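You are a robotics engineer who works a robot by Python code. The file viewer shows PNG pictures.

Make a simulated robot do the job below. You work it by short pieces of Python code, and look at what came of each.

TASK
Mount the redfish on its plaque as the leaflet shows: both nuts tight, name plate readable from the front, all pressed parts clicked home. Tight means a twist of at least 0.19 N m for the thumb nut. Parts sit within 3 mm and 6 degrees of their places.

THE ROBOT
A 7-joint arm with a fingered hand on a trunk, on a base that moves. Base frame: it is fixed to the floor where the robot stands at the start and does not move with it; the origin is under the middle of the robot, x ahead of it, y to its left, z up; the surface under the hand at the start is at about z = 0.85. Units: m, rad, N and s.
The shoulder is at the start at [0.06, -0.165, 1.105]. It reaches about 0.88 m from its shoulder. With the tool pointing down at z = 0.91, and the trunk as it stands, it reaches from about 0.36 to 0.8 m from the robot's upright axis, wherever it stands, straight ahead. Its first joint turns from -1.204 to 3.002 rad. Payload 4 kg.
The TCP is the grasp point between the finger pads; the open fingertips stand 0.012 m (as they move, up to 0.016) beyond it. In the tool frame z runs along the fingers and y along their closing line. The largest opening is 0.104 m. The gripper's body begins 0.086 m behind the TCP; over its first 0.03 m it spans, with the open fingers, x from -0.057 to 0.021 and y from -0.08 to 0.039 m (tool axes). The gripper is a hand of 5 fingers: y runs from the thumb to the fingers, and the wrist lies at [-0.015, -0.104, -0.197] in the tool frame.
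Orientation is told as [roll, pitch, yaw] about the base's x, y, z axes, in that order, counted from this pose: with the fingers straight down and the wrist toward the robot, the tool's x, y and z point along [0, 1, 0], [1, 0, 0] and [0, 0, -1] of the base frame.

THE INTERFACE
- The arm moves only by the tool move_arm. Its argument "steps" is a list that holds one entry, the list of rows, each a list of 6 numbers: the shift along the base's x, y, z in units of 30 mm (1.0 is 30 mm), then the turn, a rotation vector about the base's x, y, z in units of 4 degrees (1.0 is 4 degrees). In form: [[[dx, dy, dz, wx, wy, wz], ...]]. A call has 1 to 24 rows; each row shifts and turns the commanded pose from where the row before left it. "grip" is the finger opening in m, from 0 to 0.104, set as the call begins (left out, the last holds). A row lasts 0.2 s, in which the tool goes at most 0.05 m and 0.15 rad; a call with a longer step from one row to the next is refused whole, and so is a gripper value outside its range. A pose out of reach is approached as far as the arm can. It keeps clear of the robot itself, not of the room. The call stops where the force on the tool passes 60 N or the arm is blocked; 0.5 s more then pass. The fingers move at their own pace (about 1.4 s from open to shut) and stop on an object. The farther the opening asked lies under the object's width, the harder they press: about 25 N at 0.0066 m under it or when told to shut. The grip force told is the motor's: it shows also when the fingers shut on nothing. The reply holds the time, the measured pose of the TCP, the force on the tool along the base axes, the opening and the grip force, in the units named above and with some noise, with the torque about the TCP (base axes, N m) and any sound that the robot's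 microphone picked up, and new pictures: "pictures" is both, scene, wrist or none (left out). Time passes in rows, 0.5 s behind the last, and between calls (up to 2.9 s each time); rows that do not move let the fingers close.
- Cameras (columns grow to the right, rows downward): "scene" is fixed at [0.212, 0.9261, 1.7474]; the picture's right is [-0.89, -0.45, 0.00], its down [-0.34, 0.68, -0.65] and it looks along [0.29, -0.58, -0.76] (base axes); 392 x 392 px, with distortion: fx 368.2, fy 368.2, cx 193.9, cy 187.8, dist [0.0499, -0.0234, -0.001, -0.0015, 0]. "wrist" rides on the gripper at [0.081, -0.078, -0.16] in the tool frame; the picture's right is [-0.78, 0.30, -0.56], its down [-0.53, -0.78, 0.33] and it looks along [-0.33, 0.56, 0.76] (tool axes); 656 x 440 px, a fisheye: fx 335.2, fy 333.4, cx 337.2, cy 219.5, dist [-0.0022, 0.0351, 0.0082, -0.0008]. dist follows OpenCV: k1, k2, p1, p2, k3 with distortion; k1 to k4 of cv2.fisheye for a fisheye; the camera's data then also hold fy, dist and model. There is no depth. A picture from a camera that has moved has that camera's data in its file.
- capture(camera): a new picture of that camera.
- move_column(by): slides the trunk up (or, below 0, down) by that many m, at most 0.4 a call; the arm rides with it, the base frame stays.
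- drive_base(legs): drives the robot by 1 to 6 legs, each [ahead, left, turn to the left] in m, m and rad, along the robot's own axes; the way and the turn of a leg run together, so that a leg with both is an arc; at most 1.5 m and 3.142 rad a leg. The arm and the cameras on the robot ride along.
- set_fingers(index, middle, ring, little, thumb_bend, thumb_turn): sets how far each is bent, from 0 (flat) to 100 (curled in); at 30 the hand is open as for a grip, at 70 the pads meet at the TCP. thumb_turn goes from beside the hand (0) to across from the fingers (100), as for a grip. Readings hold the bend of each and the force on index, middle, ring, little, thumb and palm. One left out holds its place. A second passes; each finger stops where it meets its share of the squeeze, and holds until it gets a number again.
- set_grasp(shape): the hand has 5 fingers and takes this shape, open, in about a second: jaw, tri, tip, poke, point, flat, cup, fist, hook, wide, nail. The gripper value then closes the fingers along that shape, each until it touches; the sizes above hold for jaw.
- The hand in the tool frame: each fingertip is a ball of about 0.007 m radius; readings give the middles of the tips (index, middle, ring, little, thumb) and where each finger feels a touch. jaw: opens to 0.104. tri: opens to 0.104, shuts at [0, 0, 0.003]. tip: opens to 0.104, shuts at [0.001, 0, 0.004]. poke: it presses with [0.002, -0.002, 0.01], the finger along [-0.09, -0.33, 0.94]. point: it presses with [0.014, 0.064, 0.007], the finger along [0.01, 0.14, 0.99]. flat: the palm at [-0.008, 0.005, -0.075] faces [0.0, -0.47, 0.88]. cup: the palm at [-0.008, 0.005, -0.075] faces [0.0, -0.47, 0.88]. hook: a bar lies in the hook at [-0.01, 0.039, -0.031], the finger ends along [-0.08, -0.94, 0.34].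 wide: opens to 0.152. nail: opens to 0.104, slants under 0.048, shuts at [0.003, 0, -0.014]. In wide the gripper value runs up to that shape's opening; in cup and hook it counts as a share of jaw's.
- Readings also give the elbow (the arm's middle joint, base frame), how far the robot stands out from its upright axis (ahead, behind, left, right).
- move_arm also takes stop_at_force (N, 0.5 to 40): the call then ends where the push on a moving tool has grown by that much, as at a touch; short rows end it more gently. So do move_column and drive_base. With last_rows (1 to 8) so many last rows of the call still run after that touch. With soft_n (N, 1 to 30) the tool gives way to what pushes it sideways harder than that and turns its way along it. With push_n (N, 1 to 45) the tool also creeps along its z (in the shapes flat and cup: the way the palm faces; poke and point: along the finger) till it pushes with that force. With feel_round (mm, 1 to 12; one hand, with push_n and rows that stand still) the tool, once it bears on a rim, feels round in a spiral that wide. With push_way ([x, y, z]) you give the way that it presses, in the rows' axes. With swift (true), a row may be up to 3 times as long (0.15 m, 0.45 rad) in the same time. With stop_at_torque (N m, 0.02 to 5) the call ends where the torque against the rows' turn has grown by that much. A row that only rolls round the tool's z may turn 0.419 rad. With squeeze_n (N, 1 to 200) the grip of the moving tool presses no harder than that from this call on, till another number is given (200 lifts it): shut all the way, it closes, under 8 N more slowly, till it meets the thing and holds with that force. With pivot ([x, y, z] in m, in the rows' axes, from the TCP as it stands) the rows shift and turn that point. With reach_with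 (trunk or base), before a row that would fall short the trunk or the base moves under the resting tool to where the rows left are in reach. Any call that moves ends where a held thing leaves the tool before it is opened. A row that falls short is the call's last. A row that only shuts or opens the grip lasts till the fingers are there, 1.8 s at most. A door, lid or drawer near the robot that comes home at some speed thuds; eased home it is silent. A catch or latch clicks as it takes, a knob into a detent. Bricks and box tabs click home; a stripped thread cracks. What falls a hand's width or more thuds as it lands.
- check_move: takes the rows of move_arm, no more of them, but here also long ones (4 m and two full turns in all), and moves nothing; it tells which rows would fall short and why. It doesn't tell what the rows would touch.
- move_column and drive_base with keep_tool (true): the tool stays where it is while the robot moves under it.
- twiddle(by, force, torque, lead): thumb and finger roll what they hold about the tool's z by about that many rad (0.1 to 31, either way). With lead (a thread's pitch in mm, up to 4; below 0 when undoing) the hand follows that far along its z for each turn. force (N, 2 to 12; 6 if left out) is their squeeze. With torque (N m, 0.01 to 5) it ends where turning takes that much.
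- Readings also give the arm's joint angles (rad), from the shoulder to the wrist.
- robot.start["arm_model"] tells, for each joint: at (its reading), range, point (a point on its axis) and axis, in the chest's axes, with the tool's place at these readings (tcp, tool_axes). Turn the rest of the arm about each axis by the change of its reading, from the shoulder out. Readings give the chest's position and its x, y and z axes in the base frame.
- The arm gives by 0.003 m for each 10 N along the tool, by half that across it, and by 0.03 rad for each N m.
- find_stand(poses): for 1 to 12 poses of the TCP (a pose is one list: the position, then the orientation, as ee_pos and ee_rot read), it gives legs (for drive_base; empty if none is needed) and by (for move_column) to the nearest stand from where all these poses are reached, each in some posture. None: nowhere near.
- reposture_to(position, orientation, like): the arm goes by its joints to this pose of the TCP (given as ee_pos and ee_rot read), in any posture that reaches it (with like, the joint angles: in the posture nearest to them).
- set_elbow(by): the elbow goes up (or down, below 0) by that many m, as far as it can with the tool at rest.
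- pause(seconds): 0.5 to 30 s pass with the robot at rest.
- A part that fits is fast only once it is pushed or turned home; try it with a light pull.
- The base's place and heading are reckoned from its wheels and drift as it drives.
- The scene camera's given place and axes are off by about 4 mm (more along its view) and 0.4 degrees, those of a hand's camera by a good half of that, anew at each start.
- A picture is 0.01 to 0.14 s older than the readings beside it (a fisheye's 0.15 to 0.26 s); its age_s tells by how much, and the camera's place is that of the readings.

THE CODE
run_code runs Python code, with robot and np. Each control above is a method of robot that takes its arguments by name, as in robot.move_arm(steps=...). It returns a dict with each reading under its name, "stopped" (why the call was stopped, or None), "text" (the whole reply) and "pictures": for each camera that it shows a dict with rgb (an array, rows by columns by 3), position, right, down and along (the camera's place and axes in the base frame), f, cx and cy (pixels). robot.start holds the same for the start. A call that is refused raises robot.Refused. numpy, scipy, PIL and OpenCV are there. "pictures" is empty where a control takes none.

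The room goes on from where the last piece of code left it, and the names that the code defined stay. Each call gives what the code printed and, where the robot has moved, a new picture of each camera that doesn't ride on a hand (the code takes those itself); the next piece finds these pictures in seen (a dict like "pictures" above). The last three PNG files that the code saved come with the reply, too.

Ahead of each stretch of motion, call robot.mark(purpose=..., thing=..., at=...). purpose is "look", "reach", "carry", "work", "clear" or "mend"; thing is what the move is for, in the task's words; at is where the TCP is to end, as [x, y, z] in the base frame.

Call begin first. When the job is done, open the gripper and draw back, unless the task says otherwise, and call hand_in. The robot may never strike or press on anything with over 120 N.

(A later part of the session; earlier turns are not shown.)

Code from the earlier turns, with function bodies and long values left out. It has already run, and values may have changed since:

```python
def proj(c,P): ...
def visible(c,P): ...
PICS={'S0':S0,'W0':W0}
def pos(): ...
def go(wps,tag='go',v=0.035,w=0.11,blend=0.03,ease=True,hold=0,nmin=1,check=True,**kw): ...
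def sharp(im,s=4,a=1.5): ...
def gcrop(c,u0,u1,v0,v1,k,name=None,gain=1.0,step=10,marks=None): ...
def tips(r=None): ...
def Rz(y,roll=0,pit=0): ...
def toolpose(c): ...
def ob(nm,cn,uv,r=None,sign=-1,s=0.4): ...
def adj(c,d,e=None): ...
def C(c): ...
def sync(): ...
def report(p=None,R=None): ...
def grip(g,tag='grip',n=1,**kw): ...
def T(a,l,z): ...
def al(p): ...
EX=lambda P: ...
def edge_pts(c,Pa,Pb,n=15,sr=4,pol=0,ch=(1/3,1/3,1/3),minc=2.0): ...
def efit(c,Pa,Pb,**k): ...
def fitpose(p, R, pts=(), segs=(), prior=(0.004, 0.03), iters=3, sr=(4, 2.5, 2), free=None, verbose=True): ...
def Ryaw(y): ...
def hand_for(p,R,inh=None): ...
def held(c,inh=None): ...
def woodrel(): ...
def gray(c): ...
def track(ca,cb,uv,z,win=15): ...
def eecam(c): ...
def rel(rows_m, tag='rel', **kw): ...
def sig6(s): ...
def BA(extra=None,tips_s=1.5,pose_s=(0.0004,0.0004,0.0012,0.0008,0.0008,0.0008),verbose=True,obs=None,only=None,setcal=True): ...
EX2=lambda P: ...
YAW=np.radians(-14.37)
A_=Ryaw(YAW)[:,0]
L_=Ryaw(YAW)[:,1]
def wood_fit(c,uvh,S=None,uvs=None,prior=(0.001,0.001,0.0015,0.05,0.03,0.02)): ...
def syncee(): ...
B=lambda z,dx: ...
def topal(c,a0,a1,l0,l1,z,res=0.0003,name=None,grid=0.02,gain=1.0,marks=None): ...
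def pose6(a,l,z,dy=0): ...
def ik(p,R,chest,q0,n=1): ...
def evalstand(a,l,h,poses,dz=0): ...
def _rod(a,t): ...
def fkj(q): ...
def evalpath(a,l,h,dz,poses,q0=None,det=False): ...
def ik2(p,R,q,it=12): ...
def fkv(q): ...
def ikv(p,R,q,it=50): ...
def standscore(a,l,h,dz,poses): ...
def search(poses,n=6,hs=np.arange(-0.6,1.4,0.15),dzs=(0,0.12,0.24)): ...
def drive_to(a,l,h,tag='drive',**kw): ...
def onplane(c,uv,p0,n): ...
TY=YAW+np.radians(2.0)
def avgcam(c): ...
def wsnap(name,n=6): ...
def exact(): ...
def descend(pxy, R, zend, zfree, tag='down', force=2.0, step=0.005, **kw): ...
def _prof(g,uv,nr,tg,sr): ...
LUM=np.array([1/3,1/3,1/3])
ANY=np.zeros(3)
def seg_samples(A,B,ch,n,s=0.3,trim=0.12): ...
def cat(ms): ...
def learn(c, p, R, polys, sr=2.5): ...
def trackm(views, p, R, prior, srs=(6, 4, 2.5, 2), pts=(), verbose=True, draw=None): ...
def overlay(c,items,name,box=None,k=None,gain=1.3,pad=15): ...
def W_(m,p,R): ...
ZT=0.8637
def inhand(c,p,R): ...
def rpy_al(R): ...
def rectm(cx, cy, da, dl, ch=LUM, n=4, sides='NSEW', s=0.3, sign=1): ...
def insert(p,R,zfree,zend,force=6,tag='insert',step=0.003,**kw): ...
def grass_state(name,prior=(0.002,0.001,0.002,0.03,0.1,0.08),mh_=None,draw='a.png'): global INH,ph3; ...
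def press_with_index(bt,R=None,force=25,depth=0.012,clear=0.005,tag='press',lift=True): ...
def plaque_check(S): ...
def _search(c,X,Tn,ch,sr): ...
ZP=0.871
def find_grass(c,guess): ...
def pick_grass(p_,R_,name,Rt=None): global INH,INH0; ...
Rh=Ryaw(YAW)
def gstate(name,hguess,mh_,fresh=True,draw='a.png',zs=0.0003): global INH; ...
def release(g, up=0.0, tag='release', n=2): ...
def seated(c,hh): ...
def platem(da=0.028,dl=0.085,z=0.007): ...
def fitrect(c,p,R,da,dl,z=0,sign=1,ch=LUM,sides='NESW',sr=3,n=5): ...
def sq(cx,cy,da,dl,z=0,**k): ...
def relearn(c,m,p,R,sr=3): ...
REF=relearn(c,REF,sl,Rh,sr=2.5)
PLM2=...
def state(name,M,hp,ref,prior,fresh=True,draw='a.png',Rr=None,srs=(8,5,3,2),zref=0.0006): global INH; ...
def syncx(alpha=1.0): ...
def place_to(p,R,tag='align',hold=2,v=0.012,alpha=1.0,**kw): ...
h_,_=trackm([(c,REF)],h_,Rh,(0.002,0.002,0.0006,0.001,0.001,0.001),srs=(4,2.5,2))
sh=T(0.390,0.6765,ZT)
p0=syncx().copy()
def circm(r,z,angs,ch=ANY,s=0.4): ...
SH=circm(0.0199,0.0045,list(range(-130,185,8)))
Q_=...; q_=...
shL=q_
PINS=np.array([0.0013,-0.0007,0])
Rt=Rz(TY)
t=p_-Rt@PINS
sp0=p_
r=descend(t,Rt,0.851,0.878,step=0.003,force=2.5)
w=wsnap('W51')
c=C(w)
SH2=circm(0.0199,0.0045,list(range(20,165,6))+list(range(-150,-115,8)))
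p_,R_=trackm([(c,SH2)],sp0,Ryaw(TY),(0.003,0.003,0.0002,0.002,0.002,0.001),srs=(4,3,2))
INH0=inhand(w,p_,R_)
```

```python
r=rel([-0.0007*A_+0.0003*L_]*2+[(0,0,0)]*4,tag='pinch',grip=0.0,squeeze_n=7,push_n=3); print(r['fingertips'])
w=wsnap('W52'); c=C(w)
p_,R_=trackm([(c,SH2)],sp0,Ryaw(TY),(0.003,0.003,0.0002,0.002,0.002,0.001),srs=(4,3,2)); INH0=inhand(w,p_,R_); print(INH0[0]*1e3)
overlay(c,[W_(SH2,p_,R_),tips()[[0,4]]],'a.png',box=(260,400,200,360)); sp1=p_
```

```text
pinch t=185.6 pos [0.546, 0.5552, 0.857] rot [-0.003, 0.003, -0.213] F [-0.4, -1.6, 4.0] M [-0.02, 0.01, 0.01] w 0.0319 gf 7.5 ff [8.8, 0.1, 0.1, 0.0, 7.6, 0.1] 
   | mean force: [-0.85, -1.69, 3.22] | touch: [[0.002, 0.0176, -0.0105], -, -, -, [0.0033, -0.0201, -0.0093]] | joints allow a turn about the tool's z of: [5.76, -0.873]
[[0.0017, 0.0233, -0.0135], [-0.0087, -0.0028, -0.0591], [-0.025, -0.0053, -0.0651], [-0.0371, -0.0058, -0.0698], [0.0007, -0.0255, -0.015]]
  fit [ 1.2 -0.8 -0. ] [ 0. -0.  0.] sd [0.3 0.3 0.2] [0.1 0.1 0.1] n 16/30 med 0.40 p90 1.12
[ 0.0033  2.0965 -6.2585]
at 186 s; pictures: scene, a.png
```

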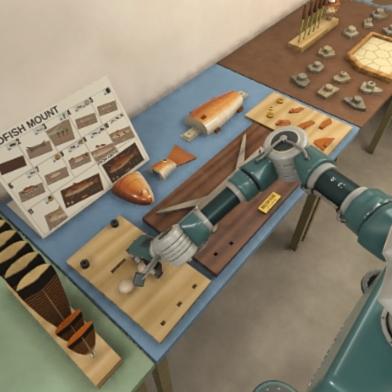

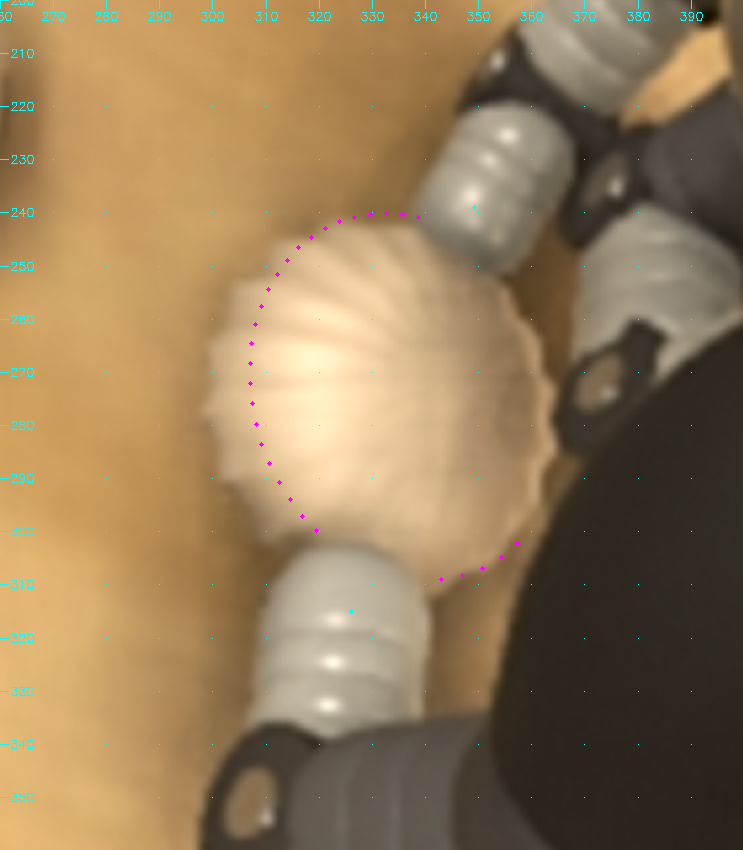

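```python
s2=T(0.2592,0.4703,ZP); robot.mark(purpose='carry',thing='shell',at=[float(s2[0]),float(s2[1]),0.866])
sgn=None
def orient(m,c,p,R,ch=LUM):
    # set polarity so that the inside of a convex outline is the brighter side
    uv=proj(c,W_(m,p,R)); tg=proj(c,W_(m,p,R)+1e-4*m['T']@R.T)-uv; nr=np.c_[-tg[:,1],tg[:,0]]; ins=proj(c,p+R@m['X'].mean(0)*[0,0,1])-uv
    m=dict(m); m['ch']=np.sign((nr*ins).sum(1))[:,None]*ch; return m
SHB=orient(circm(0.0199,0.0045,list(range(20,165,6))+list(range(-150,-35,8))),c,sp0,Ryaw(TY),ch=np.array([0.1,0.2,0.7]))
p_,R_=trackm([(c,SHB)],*held(w,(np.array([0.0026,-0.0012,-0.0062]),INH0[1])),(0.003,0.003,0.0002,0.002,0.002,0.001),srs=(6,3,2)); INH0=inhand(w,p_,R_); print(INH0[0]*1e3); sp1=p_
r=rel([(0,0,0.005),(0,0,0.008),(0,0,0.008),(0,0,0.008),(0,0,0.008),(0,0,0.006),(0,0,0)],tag='lift'); print(r['fingertips'])
w=wsnap('W53'); c=C(w)
p_,R_=trackm([(c,SHB)],*held(w,INH0),(0.003,0.003,0.0002,0.002,0.002,0.001),srs=(6,3,2)); print(inhand(w,p_,R_)[0]*1e3)
overlay(c,[W_(SHB,p_,R_),tips()[[0,4]],W_(sq(0,0,0.0105,0.0105),sp1,Ryaw(TY))],'a.png',box=(260,400,200,360));
```

```text
fit [-0.2  0.6  0. ] [-0. -0.  0.] sd [0.3 0.2 0.2] [0.1 0.1 0.1] n 29/40 med 0.48 p90 1.21
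[ 3.1732 -1.4476 -6.2038]
lift t=187.1 pos [0.5451, 0.5561, 0.9005] rot [-0.008, 0.0, -0.21] F [-0.5, 0.0, -0.4] M [0.03, 0.0, 0.02] w 0.0316 gf 6.6 ff [6.7, 0.0, 0.0, 0.0, 7.1, 0.0] 
   | touch: [[0.0027, 0.0178, -0.0114], -, -, -, [0.0026, -0.0197, -0.0098]] | joints allow a turn about the tool's z of: [5.236, -0.873]
[[0.0017, 0.0233, -0.0135], [-0.0087, -0.0028, -0.0591], [-0.025, -0.0053, -0.0651], [-0.0371, -0.0058, -0.0698], [0.0002, -0.0257, -0.0134]]
  fit [-0.5  0.7 -0. ] [ 0. -0. -0.] sd [0.3 0.2 0.2] [0.1 0.1 0.1] n 24/40 med 0.37 p90 1.32
[ 3.8534 -1.9362 -6.1978]
at 187 s; pictures: scene, a.png
```

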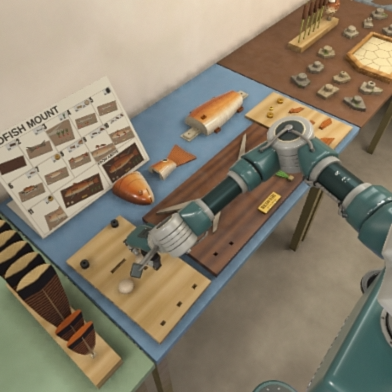

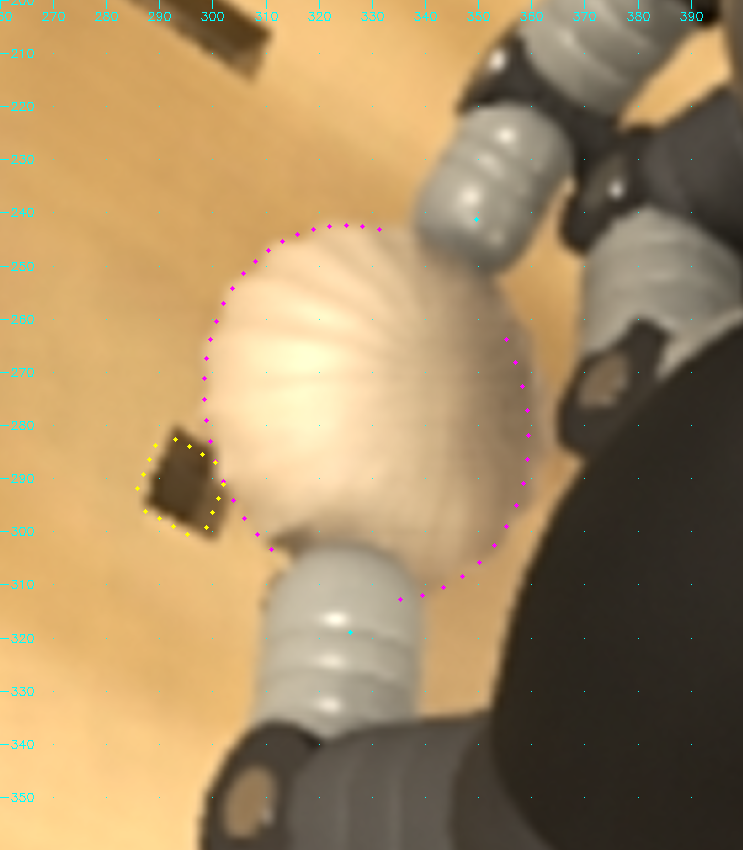

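```python
RT=Ryaw(TY); c53=C('W53'); c52=C('W52')
th,_=trackm([(c53,sq(0,0,0.0105,0.0105,sides='NWS'))],sp1,RT,(0.003,0.003,0.0001,0.001,0.001,0.03),srs=(4,2.5,2)); print(al(th),rpy_al(_),fitrect(c53,th,RT,0.0105,0.0105))
loc=lambda X:(X-th)@RT
sc_=loc(T(0.4485,0.718,ZT)); sh_=loc(shL)
cm=circm(0.0199,0.004,range(0,360,12)); cm['X']+=sh_*[1,1,0]
TR_=relearn(c53,cat([sq(sc_[0],sc_[1],0.009,0.051),cm]),th,RT,sr=3.5)
th52,_=trackm([(c52,TR_)],th,RT,(0.002,0.002,0.001,0.001,0.001,0.001),srs=(5,3,2))
INH0=inhand(PICS['W52'],th52,RT); print('peg in hand',INH0[0]*1e3)
SHM=relearn(c52,orient(circm(0.0199,0.0045,list(range(22,160,5))+list(range(-150,-35,6))),c52,th52,RT,ch=np.array([0.1,0.2,0.7])),th52,RT,sr=3.5)
im=overlay(c52,[W_(SHM,th52,RT)],'b.png',box=(260,400,200,360))
INH=INH0; pt,Rt=hand_for(s2+0.006*A_+[0,0,0.040],Rh); syncx()
r=go([(T(0.33,0.60,0.915),None),(pt+[0,0,0.006]+0.02*L_,Rt),(pt,Rt)],v=0.03,blend=0.02,hold=3); report(); print(r['joint angles'])
w=wsnap('W54'); c=C(w); gcrop(w,0,656,0,440,2,'a.png',step=50,marks=proj(c,s2))
```

```text
fit [ 0.9 -1.3  0. ] [ 0. -0. -0.] sd [0.1 0.2 0.1] [0.1 0.1 1.5] n 11/12 med 0.22 p90 0.67
[0.3893 0.675  0.8637] [ 0. -0.  2.] {'N': 5.69, 'E': -5.65, 'S': -5.39, 'W': 5.25}
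  fit [ 0.3 -0.1 -1.5] [0. 0. 0.] sd [0.4 0.1 0.5] [0.1 0.1 0.1] n 44/45 med 0.39 p90 1.10
peg in hand [ 1.7006 -0.2278 -4.7047]
go t=190.6 pos [0.3734, 0.3871, 0.9032] rot [-0.001, 0.002, -0.241] F [-1.0, 0.0, 0.4] M [0.0, -0.01, 0.02] w 0.0316 gf 7.1 ff [6.7, 0.0, 0.0, 0.0, 6.9, 0.1] 
   | mean force: [-0.06, -0.07, -0.12] | touch: [[0.0027, 0.0179, -0.011], -, -, -, [0.0027, -0.0203, -0.0096]] | joints allow a turn about the tool's z of: [5.411, -0.698]
   err [-0.  -1.  -3.1] [-0.02 -0.15  0.45]
   exact [0.3729 0.3875 0.9034] err [-0.5 -0.5 -2.9] [ 0.09 -0.    0.52]
[1.492, 1.23, -1.97, 2.325, -2.604, 1.073, -1.705]
at 191 s; pictures: scene, b.png, a.png
```

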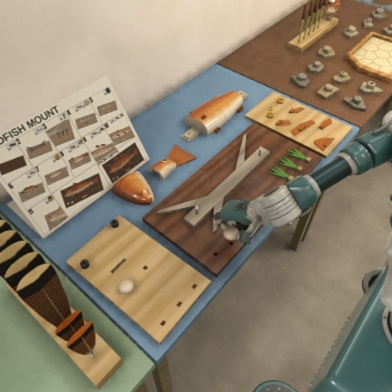

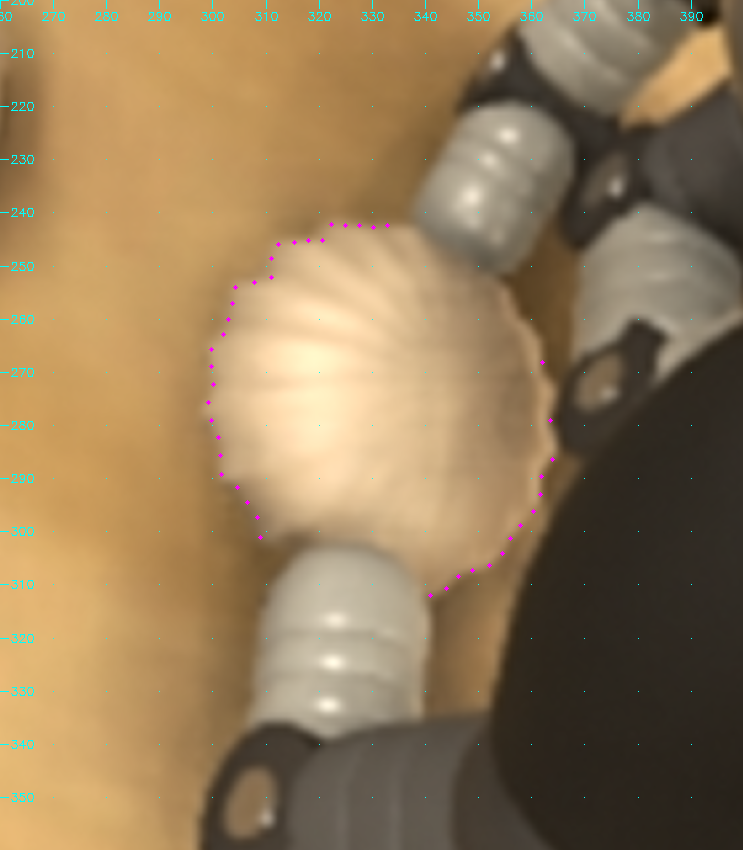

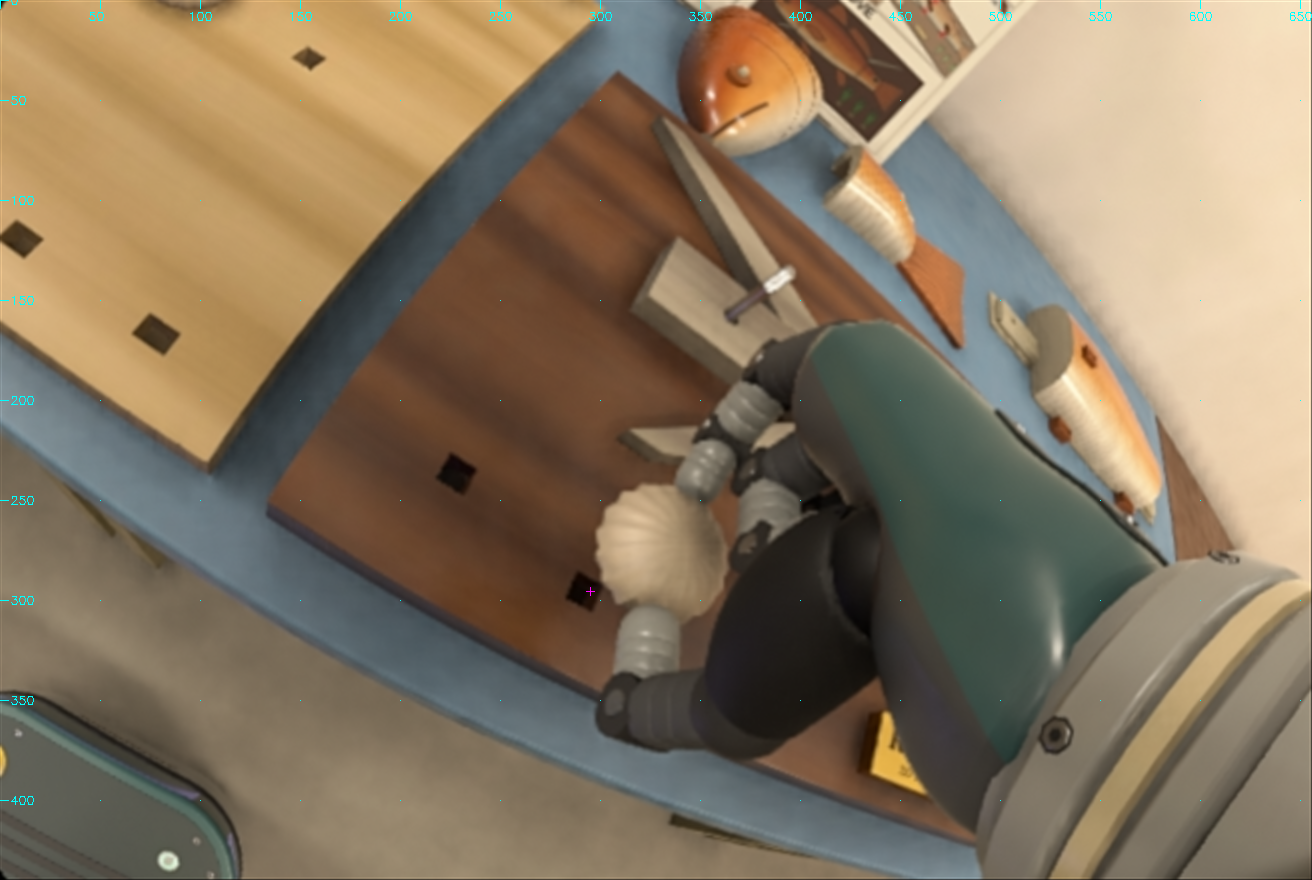

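```python
def slide_depth(w_,p,zin):
    # move a point along the camera's ray until it has this depth in the tool frame
    tp,tR=toolpose(w_); o=tR.T@(C(w_)['position']-tp); x=tR.T@(p-tp); x=o+(x-o)*(zin-o[2])/(x[2]-o[2]); return tp+tR@x
th52=slide_depth(PICS['W52'],th52,-0.0062); INH0=inhand(PICS['W52'],th52,RT); print(INH0[0]*1e3)
SHM=relearn(c52,orient(circm(0.0199,0.0045,list(range(22,160,5))+list(range(-150,-35,6))),c52,th52,RT,ch=np.array([0.1,0.2,0.7])),th52,RT,sr=3.5)
c=C('W54'); mh=cat([sq(0,0,0.0101,0.0101,sides='NWS'),sq(0.012,0.055,0.0101,0.0101)])
s2,_=trackm([(c,mh)],s2,Rh,(0.003,0.003,0.0006,0.001,0.001,0.003),srs=(5,2.5,2)); print(al(s2))
REF=relearn(c,cat([sq(0.012,0.055,0.0101,0.0101,n=5),seg_samples((-0.0285,0.01,0),(-0.0285,0.09,0),ANY,8),seg_samples((-0.02,0.1005,0),(0.2,0.1005,0),ANY,10),seg_samples((0.112,0.029,0.012),(0.148,0.029,0.012),ANY,5)]),s2,Rh,sr=3)
SPRI=(0.002,0.002,0.0003,0.01,0.01,0.04)
p_,R_,h_=state('W54',SHM,s2,REF,SPRI,fresh=False,draw='b.png',srs=(4,3,2))
r=place_to(s2+[0,0,0.0105],Rh,alpha=0.5)
p_,R_,h_=state('W55',SHM,s2,REF,SPRI,srs=(4,3,2))
```

```text
[ 2.4358 -0.9626 -6.2   ]
  fit [-0.7  1.2 -0.7] [ 0.  -0.  -0.1] sd [0.2 0.1 0.5] [0.1 0.1 0.1] n 28/28 med 0.15 p90 0.45
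[0.2585 0.4715 0.8703]
  fit [-0.4  0.6  0.1] [-0.2 -0.  -0. ] sd [0.3 0.2 0.3] [0.5 0.6 2.3] n 39/42 med 0.31 p90 0.76
  fit [ 0. -0. -0.] [-0.  0.  0.] sd [0.2 0.1 0.4] [0.1 0.1 0. ] n 43/43 med 0.00 p90 0.01
part-place [ 5.1 -0.5 39.4] [-0.1 -0.   0.5] place [0.2585 0.4715 0.8703]
align t=192.0 pos [0.3685, 0.3887, 0.8756] rot [0.001, 0.003, -0.25] F [-0.8, -0.8, -0.6] M [-0.01, 0.03, 0.03] w 0.0315 gf 7.2 ff [6.7, 0.1, 0.0, 0.0, 7.0, 0.0] 
   | mean force: [-0.21, -0.06, -0.33] | touch: [[0.0018, 0.0179, -0.0107], -, -, -, [0.0029, -0.0207, -0.0091]] | joints allow a turn about the tool's z of: [5.411, -0.873]
   err [ 0.5 -0.6  1.1] [-0.13 -0.11 -0.1 ]
  fit [-0.4  0.7  0.1] [-0.3 -0.1 -0. ] sd [0.3 0.2 0.3] [0.5 0.5 2.3] n 39/42 med 0.32 p90 0.73
  fit [ 0.  -0.8  0.5] [ 0. -0. -0.] sd [0.2 0.1 0.3] [0.1 0.1 0. ] n 43/43 med 0.10 p90 0.30
part-place [ 0.8  0.5 10.4] [-0.1 -0.  -0.2] place [0.2586 0.4706 0.8708]
at 192 s; pictures: scene, b.png, a.png
```

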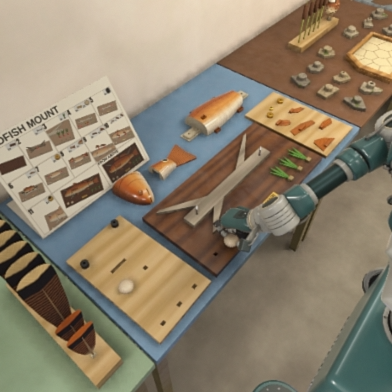

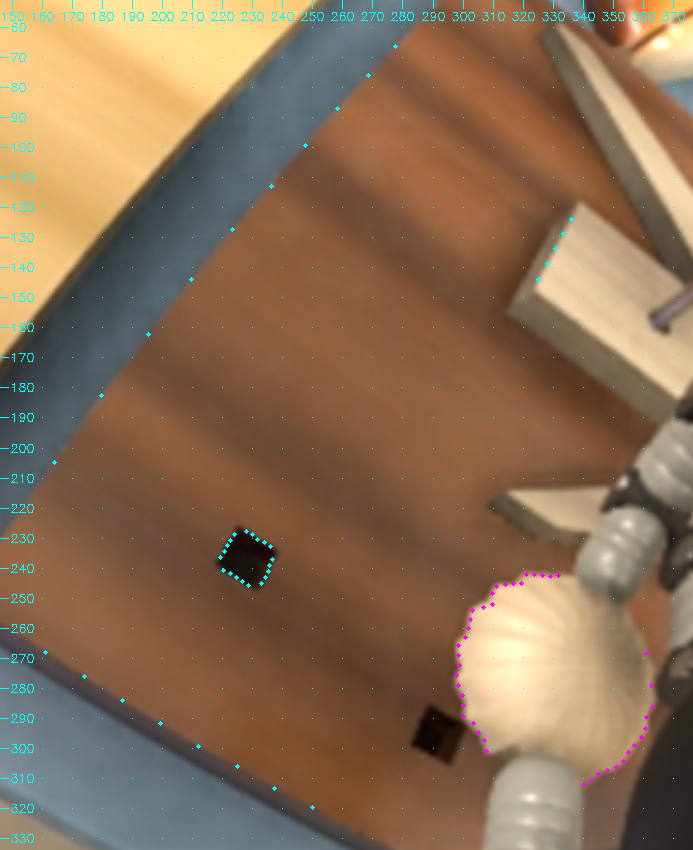

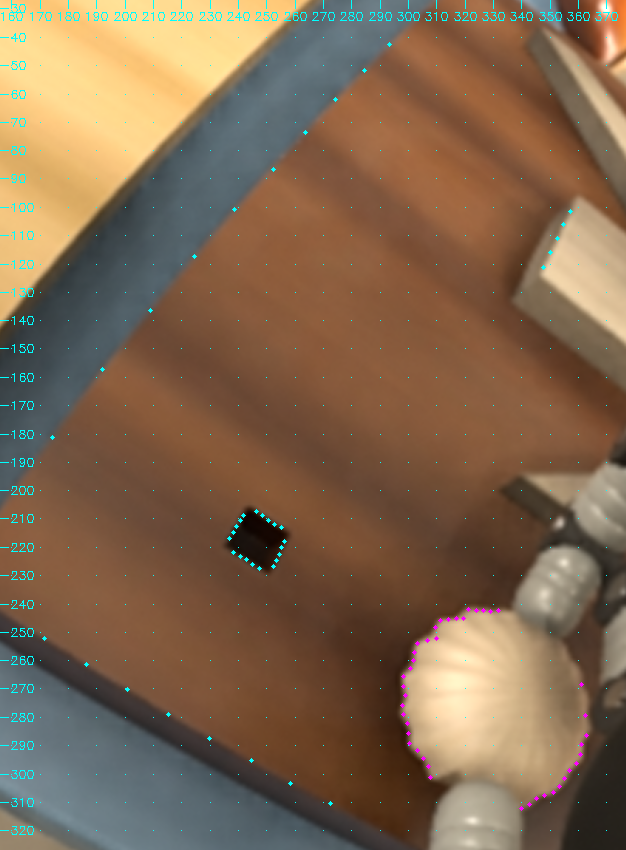

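```python
robot.mark(purpose='work',thing='shell',at=[float(x) for x in hand_for(h_,Rh)[0]])
r=insert(h_,Rh,0.0085,-0.006,force=9,step=0.002,squeeze_n=13)
p_,R_,h_=state('W56',SHM,h_,REF,(0.002,0.002,0.0003,0.03,0.03,0.04),srs=(5,3,2))
```

```text
insert t=194.4 pos [0.3681, 0.3882, 0.8624] rot [0.006, -0.001, -0.251] F [-1.5, -0.4, 2.4] M [0.02, -0.05, 0.02] w 0.0308 gf 13.7 ff [16.3, 0.0, 0.0, 0.0, 15.0, 0.0] STOP:stopped in row 9: the force on the tool changed by as much as was asked; the commanded pose now lies on the row's line, as far along as the tool got
   | touch: [[0.0022, 0.0188, -0.009], -, -, -, [0.0033, -0.0197, -0.009]] | joints allow a turn about the tool's z of: [5.411, -0.873] | heard: snap | stopped in row 9: the force on the tool changed by as much as was asked; the commanded pose now lies on the row's line, as far along as the tool got
  fit [-0.2  0.3  0.1] [-1.  -0.1 -0. ] sd [0.3 0.2 0.3] [0.9 1.3 2.3] n 39/42 med 0.22 p90 0.55
  fit [-0.1 -0.  -0.4] [-0.  0.  0.] sd [0.2 0.1 0.3] [0.1 0.1 0. ] n 42/43 med 0.11 p90 0.41
part-place [ 0.3 -0.1 -0.8] [-0.5 -0.5 -0.1] place [0.2584 0.4706 0.8704]
at 194 s; pictures: scene, a.png
```

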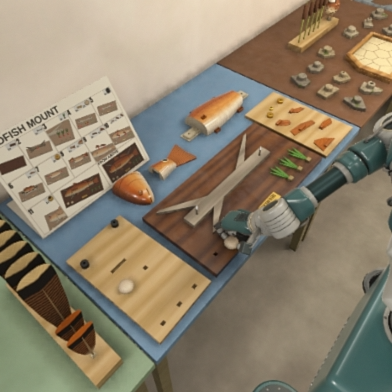

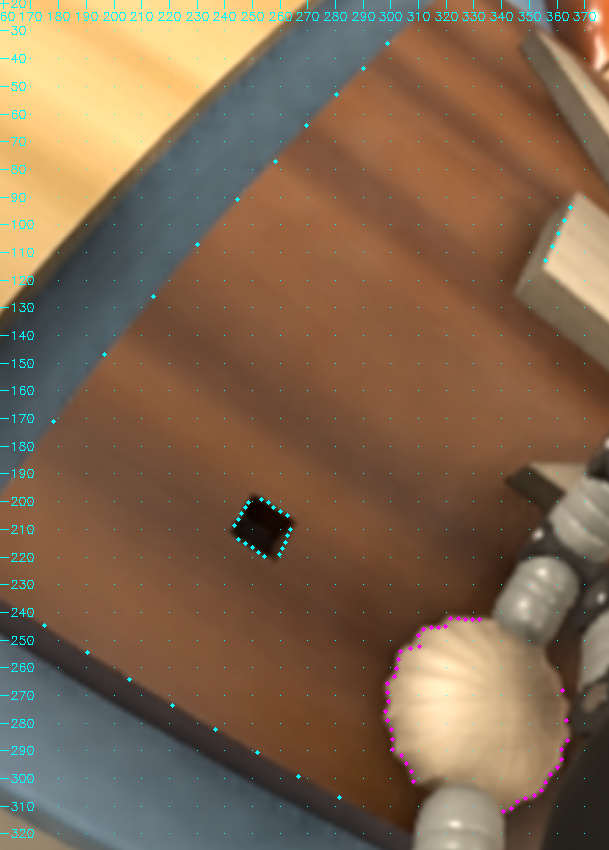

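```python
hs2=h_; robot.mark(purpose='clear',thing='shell',at=[0.368,0.388,0.90])
r=release(0.047,up=0.003,n=3)
sh=T(0.3877,0.7452,ZT); p0=syncx().copy(); t=sh-Rz(TY)@PINS; robot.mark(purpose='reach',thing='shell',at=[float(t[0]),float(t[1]),0.858])
r=go([(p0+[0,0,0.032],None),(T(0.30,0.58,0.908),None),(t+[0,0,0.04]-0.015*L_,Rz(TY)),(t+[0,0,0.028],Rz(TY))],v=0.034,blend=0.015,hold=3); report(); print(r['fingertips'])
w=wsnap('W57'); c=C(w)
th_,_=trackm([(c,sq(0,0,0.011,0.011))],T(0.3893,0.675,ZT),RT,(0.003,0.003,0.0001,0.001,0.001,0.001),srs=(4,2.5,2)) if visible(c,T(0.3893,0.675,ZT))[0] else (None,None)
p_,R_=trackm([(c,SHM)],sh,RT,(0.003,0.003,0.0002,0.002,0.002,0.001),srs=(5,3,2)); print(al(p_))
overlay(c,[W_(SHM,p_,R_),tips()[[0,4]]],'a.png',box=(240,400,200,400));
```

```text
release t=195.5 pos [0.3697, 0.3882, 0.8666] rot [0.006, 0.0, -0.251] F [0.5, -0.2, -0.4] M [0.03, -0.03, -0.01] w 0.0496 gf 0.0 ff [0.0, 0.0, 0.1, 0.0, 0.0, 0.1] 
   | joints allow a turn about the tool's z of: [5.411, -0.873]
go t=198.7 pos [0.5612, 0.6259, 0.8915] rot [0.002, 0.003, -0.219] F [0.5, 0.4, -0.1] M [0.01, 0.01, -0.02] w 0.0473 gf 0.1 ff [0.1, 0.0, 0.0, 0.0, 0.1, 0.1] 
   | mean force: [0.22, 0.05, -0.47] | joints allow a turn about the tool's z of: [2.269, -1.047]
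   err [ 0.3  1.7 -0.2] [ 0.15  0.14 -0.18]
   exact [0.56   0.6255 0.8918] err [-1.   1.3  0.1] [ 0.2   0.11 -0.09]
[[0.0011, 0.031, -0.014], [-0.0083, -0.0039, -0.0467], [-0.0254, -0.007, -0.0543], [-0.0366, -0.0082, -0.0619], [0.0, -0.0308, -0.0142]]
  fit [-0.8  0.9 -0. ] [0. 0. 0.] sd [0.3 0.2 0.2] [0.1 0.1 0.1] n 35/42 med 0.47 p90 1.20
[0.3868 0.7461 0.8637]
at 199 s; pictures: scene, a.png
```

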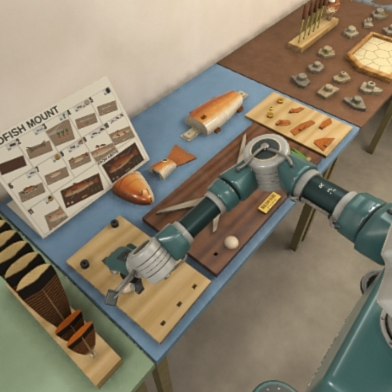

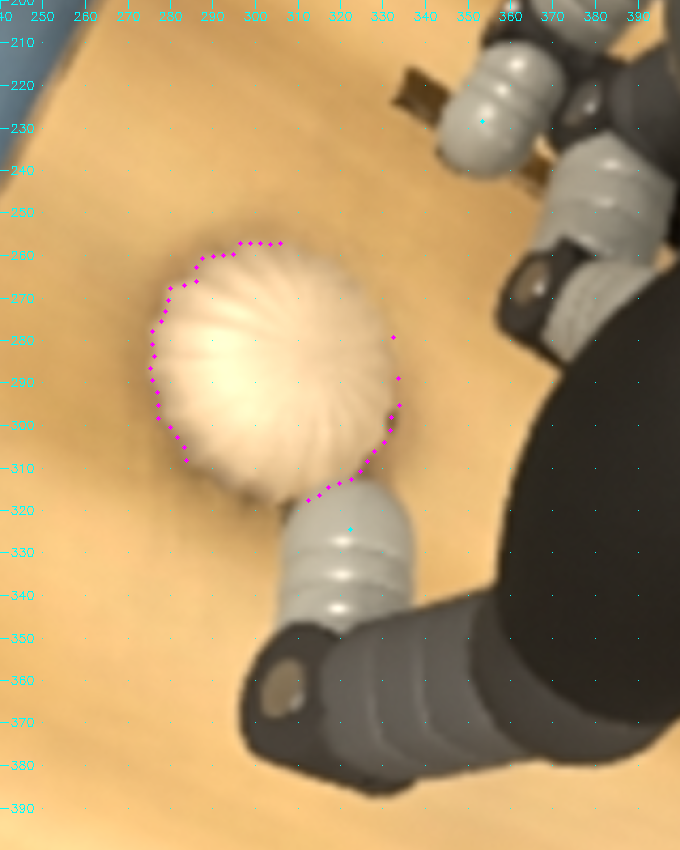

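```python
PINS=np.array([0.0016,-0.0005,0]); Rt=Rz(TY); t=p_-Rt@PINS; sp0=p_; syncx(0.5)
r=descend(t,Rt,0.851,0.878,step=0.003,force=2.5)
w=wsnap('W58'); c=C(w); p_,R_=trackm([(c,SHM)],*held(w,INH0),(0.003,0.003,0.0002,0.002,0.002,0.001),srs=(7,4,2)); ih=inhand(w,p_,R_)[0]; print(ih*1e3)
assert np.abs(ih-PINS)[:2].max()<0.003 and pos()[2]<0.861
d=Rt@((ih-PINS)*[1,1,0])*0.6
r=rel([d/2]*2+[(0,0,0)]*4,tag='pinch',grip=0.0,squeeze_n=7,push_n=3)
w=wsnap('W59'); c=C(w); p_,R_=trackm([(c,SHM)],*held(w,INH0),(0.003,0.003,0.0002,0.002,0.002,0.001),srs=(7,4,2)); INH0=inhand(w,p_,RT); INH=INH0; print(INH0[0]*1e3)
overlay(c,[W_(SHM,p_,R_),tips()[[0,4]]],'b.png',box=(260,400,200,360))
assert r['gripper_width']>0.028
s1=hs2+T(0.012,0.055,0); robot.mark(purpose='carry',thing='shell',at=[float(s1[0]),float(s1[1]),0.866])
r=rel([(0,0,0.005),(0,0,0.008),(0,0,0.008)],tag='lift')
pt,Rt=hand_for(s1+0.006*A_+[0,0,0.040],Rh); p0=syncx().copy()
r=go([(p0+[0,0,0.022]-0.01*L_,None),(T(0.33,0.64,0.912),None),(pt+[0,0,0.004]+0.02*L_,Rt),(pt,Rt)],v=0.03,blend=0.015,hold=3); report()
w=wsnap('W60'); c=C(w); gcrop(w,0,656,0,440,2,'a.png',step=50,marks=proj(c,s1))
```

```text
down t=201.5 pos [0.5597, 0.6266, 0.8583] rot [-0.003, 0.0, -0.216] F [0.1, 0.3, 2.3] M [0.03, 0.01, 0.03] w 0.0468 gf 0.1 ff [0.0, 0.0, 0.0, 0.0, 1.5, 0.0] STOP:stopped in row 11: the force on the tool changed by as much as was asked; the commanded pose now lies on the row's line, as far along as the tool got
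   | touch: [-, -, -, -, [-0.0026, -0.026, -0.0069]] | joints allow a turn about the tool's z of: [2.094, -0.873] | stopped in row 11: the force on the tool changed by as much as was asked; the commanded pose now lies on the row's line, as far along as the tool got
  fit [ 1.4 -1.7 -0. ] [0. 0. 0.] sd [0.2 0.2 0.2] [0.1 0.1 0.1] n 38/42 med 0.19 p90 0.54
[ 0.7383  0.3875 -6.1971]
pinch t=204.0 pos [0.5609, 0.6247, 0.8573] rot [-0.001, -0.001, -0.218] F [-0.7, 1.5, 3.6] M [-0.01, 0.01, -0.03] w 0.0329 gf 7.0 ff [6.9, 0.1, 0.0, 0.0, 6.1, 0.0] 
   | mean force: [-0.56, -0.56, 2.85] | touch: [[0.0034, 0.0194, -0.0114], -, -, -, [0.0033, -0.0184, -0.0117]] | joints allow a turn about the tool's z of: [2.094, -0.873]
  fit [ 0.8 -0.3  0. ] [-0. -0.  0.] sd [0.2 0.2 0.2] [0.1 0.1 0.1] n 42/42 med 0.31 p90 0.62
[ 2.1751 -0.1272 -6.2344]
lift t=205.1 pos [0.5619, 0.6239, 0.8759] rot [-0.003, -0.001, -0.218] F [0.9, 0.0, 0.7] M [-0.03, -0.01, 0.0] w 0.0326 gf 6.9 ff [5.5, 0.0, 0.0, 0.0, 5.9, 0.0] 
   | touch: [[0.0022, 0.0199, -0.0124], -, -, -, [0.0026, -0.0193, -0.0106]] | joints allow a turn about the tool's z of: [2.094, -0.873]
go t=208.0 pos [0.3968, 0.4385, 0.9055] rot [-0.004, 0.002, -0.248] F [0.4, -0.3, -0.9] M [0.0, -0.01, 0.02] w 0.0326 gf 7.4 ff [5.4, 0.0, 0.1, 0.0, 5.6, 0.1] 
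   | mean force: [0.22, -0.31, -0.13] | touch: [[0.0017, 0.0194, -0.0127], -, -, -, [0.0033, -0.0188, -0.0117]] | joints allow a turn about the tool's z of: [5.236, -0.873]
   err [-1.   0.1  1.4] [-0.11  0.27  0.26]
   exact [0.396  0.4386 0.9055] err [-1.8  0.2  1.4] [-0.22  0.32  0.35]
at 208 s; pictures: scene, b.png, a.png
```

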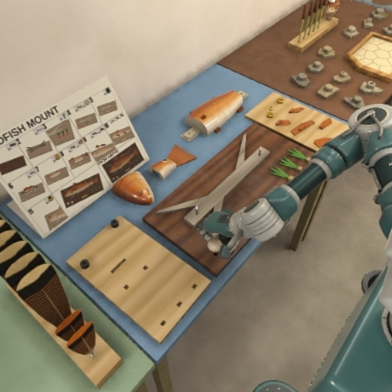

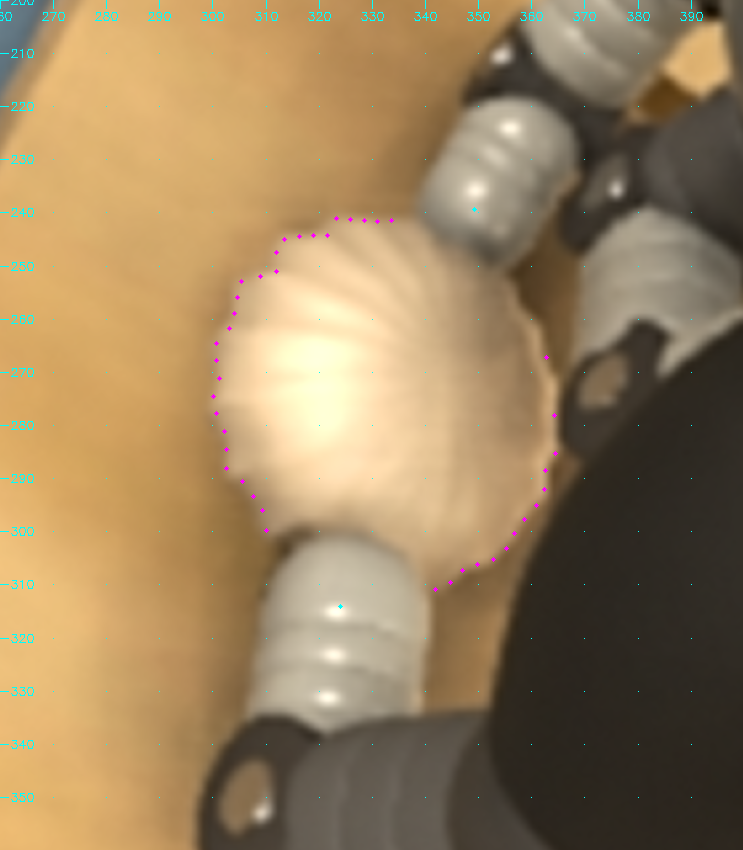

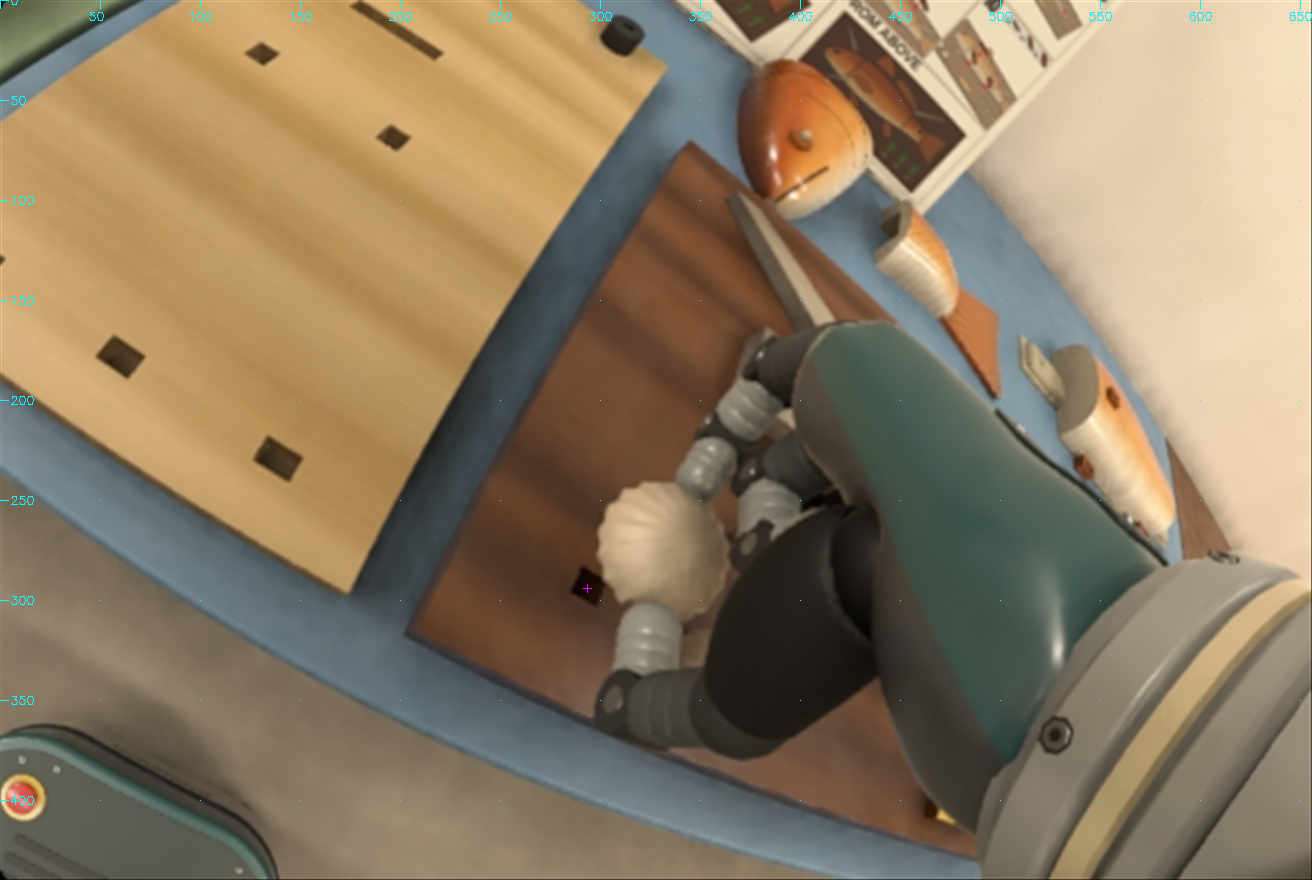

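```python
c=C('W60'); s1,_=trackm([(c,sq(0,0,0.0101,0.0101,sides='NWS'))],np.r_[s1[:2],0.8705],Rh,(0.003,0.003,0.0001,0.001,0.001,0.003),srs=(5,2.5,2)); print(al(s1))
def hole_in(c,p0,a,l,z,da,dl,yaw=0.035):
    m=sq(0,0,da,dl); Rr=Ryaw(YAW+yaw); q,_=trackm([(c,m)],T(a,l,z),Rr,(0.003,0.003,0.0001,0.001,0.001,0.001),srs=(5,2.5,2),verbose=False)
    m['X']=(W_(m,q,Rr)-p0)@Rh; m['T']=m['T']@Rr.T@Rh; return m
REF=relearn(c,cat([hole_in(c,s1,0.2555,0.631,ZT,0.009,0.0127),hole_in(c,s1,0.254,0.691,ZT,0.009,0.0127),hole_in(c,s1,0.3893,0.675,ZT,0.011,0.011),seg_samples((-0.0405,0.0,0),(-0.0405,0.04,0),ANY,5),seg_samples((0.2395,0.04,0),(0.2395,0.015,0),ANY,4)]),s1,Rh,sr=3)
p_,R_,h_=state('W60',SHM,s1,REF,SPRI,fresh=False,draw='b.png',srs=(4,3,2))
r=place_to(s1+[0,0,0.0105],Rh,alpha=0.5)
p_,R_,h_=state('W61',SHM,s1,REF,SPRI,srs=(4,3,2))
if np.abs(al(p_-h_)[:2]).max()>0.0014:
    r=place_to(h_+[0,0,0.0095],Rh,hold=1,alpha=0.8); p_,R_,h_=state('W61',SHM,h_,REF,SPRI,srs=(4,3,2))
robot.mark(purpose='work',thing='shell',at=[float(x) for x in hand_for(h_,Rh)[0]])
r=insert(h_,Rh,0.0085,-0.006,force=9,step=0.002,squeeze_n=13)
p_,R_,h_=state('W62',SHM,h_,REF,(0.002,0.002,0.0003,0.03,0.03,0.04),srs=(5,3,2))
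```

```text
fit [ 1.  -0.3  0. ] [ 0. -0. -0.] sd [0.1 0.2 0.1] [0.1 0.1 0.2] n 12/12 med 0.11 p90 0.20
[0.2714 0.5253 0.8705]
  fit [-0.4  0.7  0.1] [-0.3 -0.1 -0. ] sd [0.3 0.2 0.3] [0.5 0.6 2.3] n 38/42 med 0.41 p90 0.77
  fit [ 0. -0. -0.] [-0.  0.  0.] sd [0.1 0.1 0.3] [0.1 0.  0. ] n 57/57 med 0.00 p90 0.01
part-place [ 2.7  0.8 41.3] [-0.6  0.2  0.3] place [0.2714 0.5253 0.8705]
align t=209.4 pos [0.395, 0.4386, 0.8738] rot [0.008, -0.01, -0.256] F [-0.1, -0.2, -0.4] M [-0.03, 0.0, 0.03] w 0.0326 gf 7.0 ff [5.4, 0.0, 0.0, 0.1, 5.6, 0.1] 
   | mean force: [-0.28, -0.12, -0.32] | touch: [[0.0017, 0.0185, -0.0121], -, -, -, [0.0026, -0.019, -0.0111]] | joints allow a turn about the tool's z of: [5.236, -0.873]
   err [ 1.9  0.  -0.9] [ 0.1  -0.58 -0.24]
  fit [-0.4  0.8  0.1] [-0.3 -0.1 -0. ] sd [0.3 0.2 0.3] [0.5 0.6 2.3] n 39/42 med 0.41 p90 0.81
  fit [ 0.4 -0.6 -1.1] [ 0.   0.1 -0. ] sd [0.1 0.1 0.2] [0.1 0.  0. ] n 56/57 med 0.09 p90 0.25
part-place [ 0.5  1.1 11.7] [ 0.2 -0.4 -0.3] place [0.2718 0.5248 0.8694]
insert t=211.9 pos [0.3943, 0.4394, 0.8643] rot [0.001, 0.004, -0.246] F [-1.0, 2.6, 2.5] M [-0.01, -0.01, 0.02] w 0.0317 gf 13.0 ff [13.0, 0.0, 0.0, 0.0, 13.8, 0.1] STOP:stopped in row 9: the force on the tool changed by as much as was asked; the commanded pose now lies on the row's line, as far along as the tool got
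   | touch: [[0.0018, 0.0183, -0.0099], -, -, -, [0.0031, -0.0201, -0.0099]] | joints allow a turn about the tool's z of: [5.236, -0.873] | heard: snap | stopped in row 9: the force on the tool changed by as much as was asked; the commanded pose now lies on the row's line, as far along as the tool got
  fit [-0.8  0.7  0.1] [-1.2 -0.6 -0. ] sd [0.3 0.2 0.3] [1.  1.4 2.3] n 40/42 med 0.31 p90 0.90
  fit [-0.   0.6  1. ] [ 0.1  0.  -0.1] sd [0.1 0.1 0.2] [0.1 0.  0. ] n 56/57 med 0.10 p90 0.30
part-place [-0.4  0.  -0. ] [-1.  -0.3  0.3] place [0.2718 0.5254 0.8705]
at 212 s; pictures: scene, b.png, a.png
```

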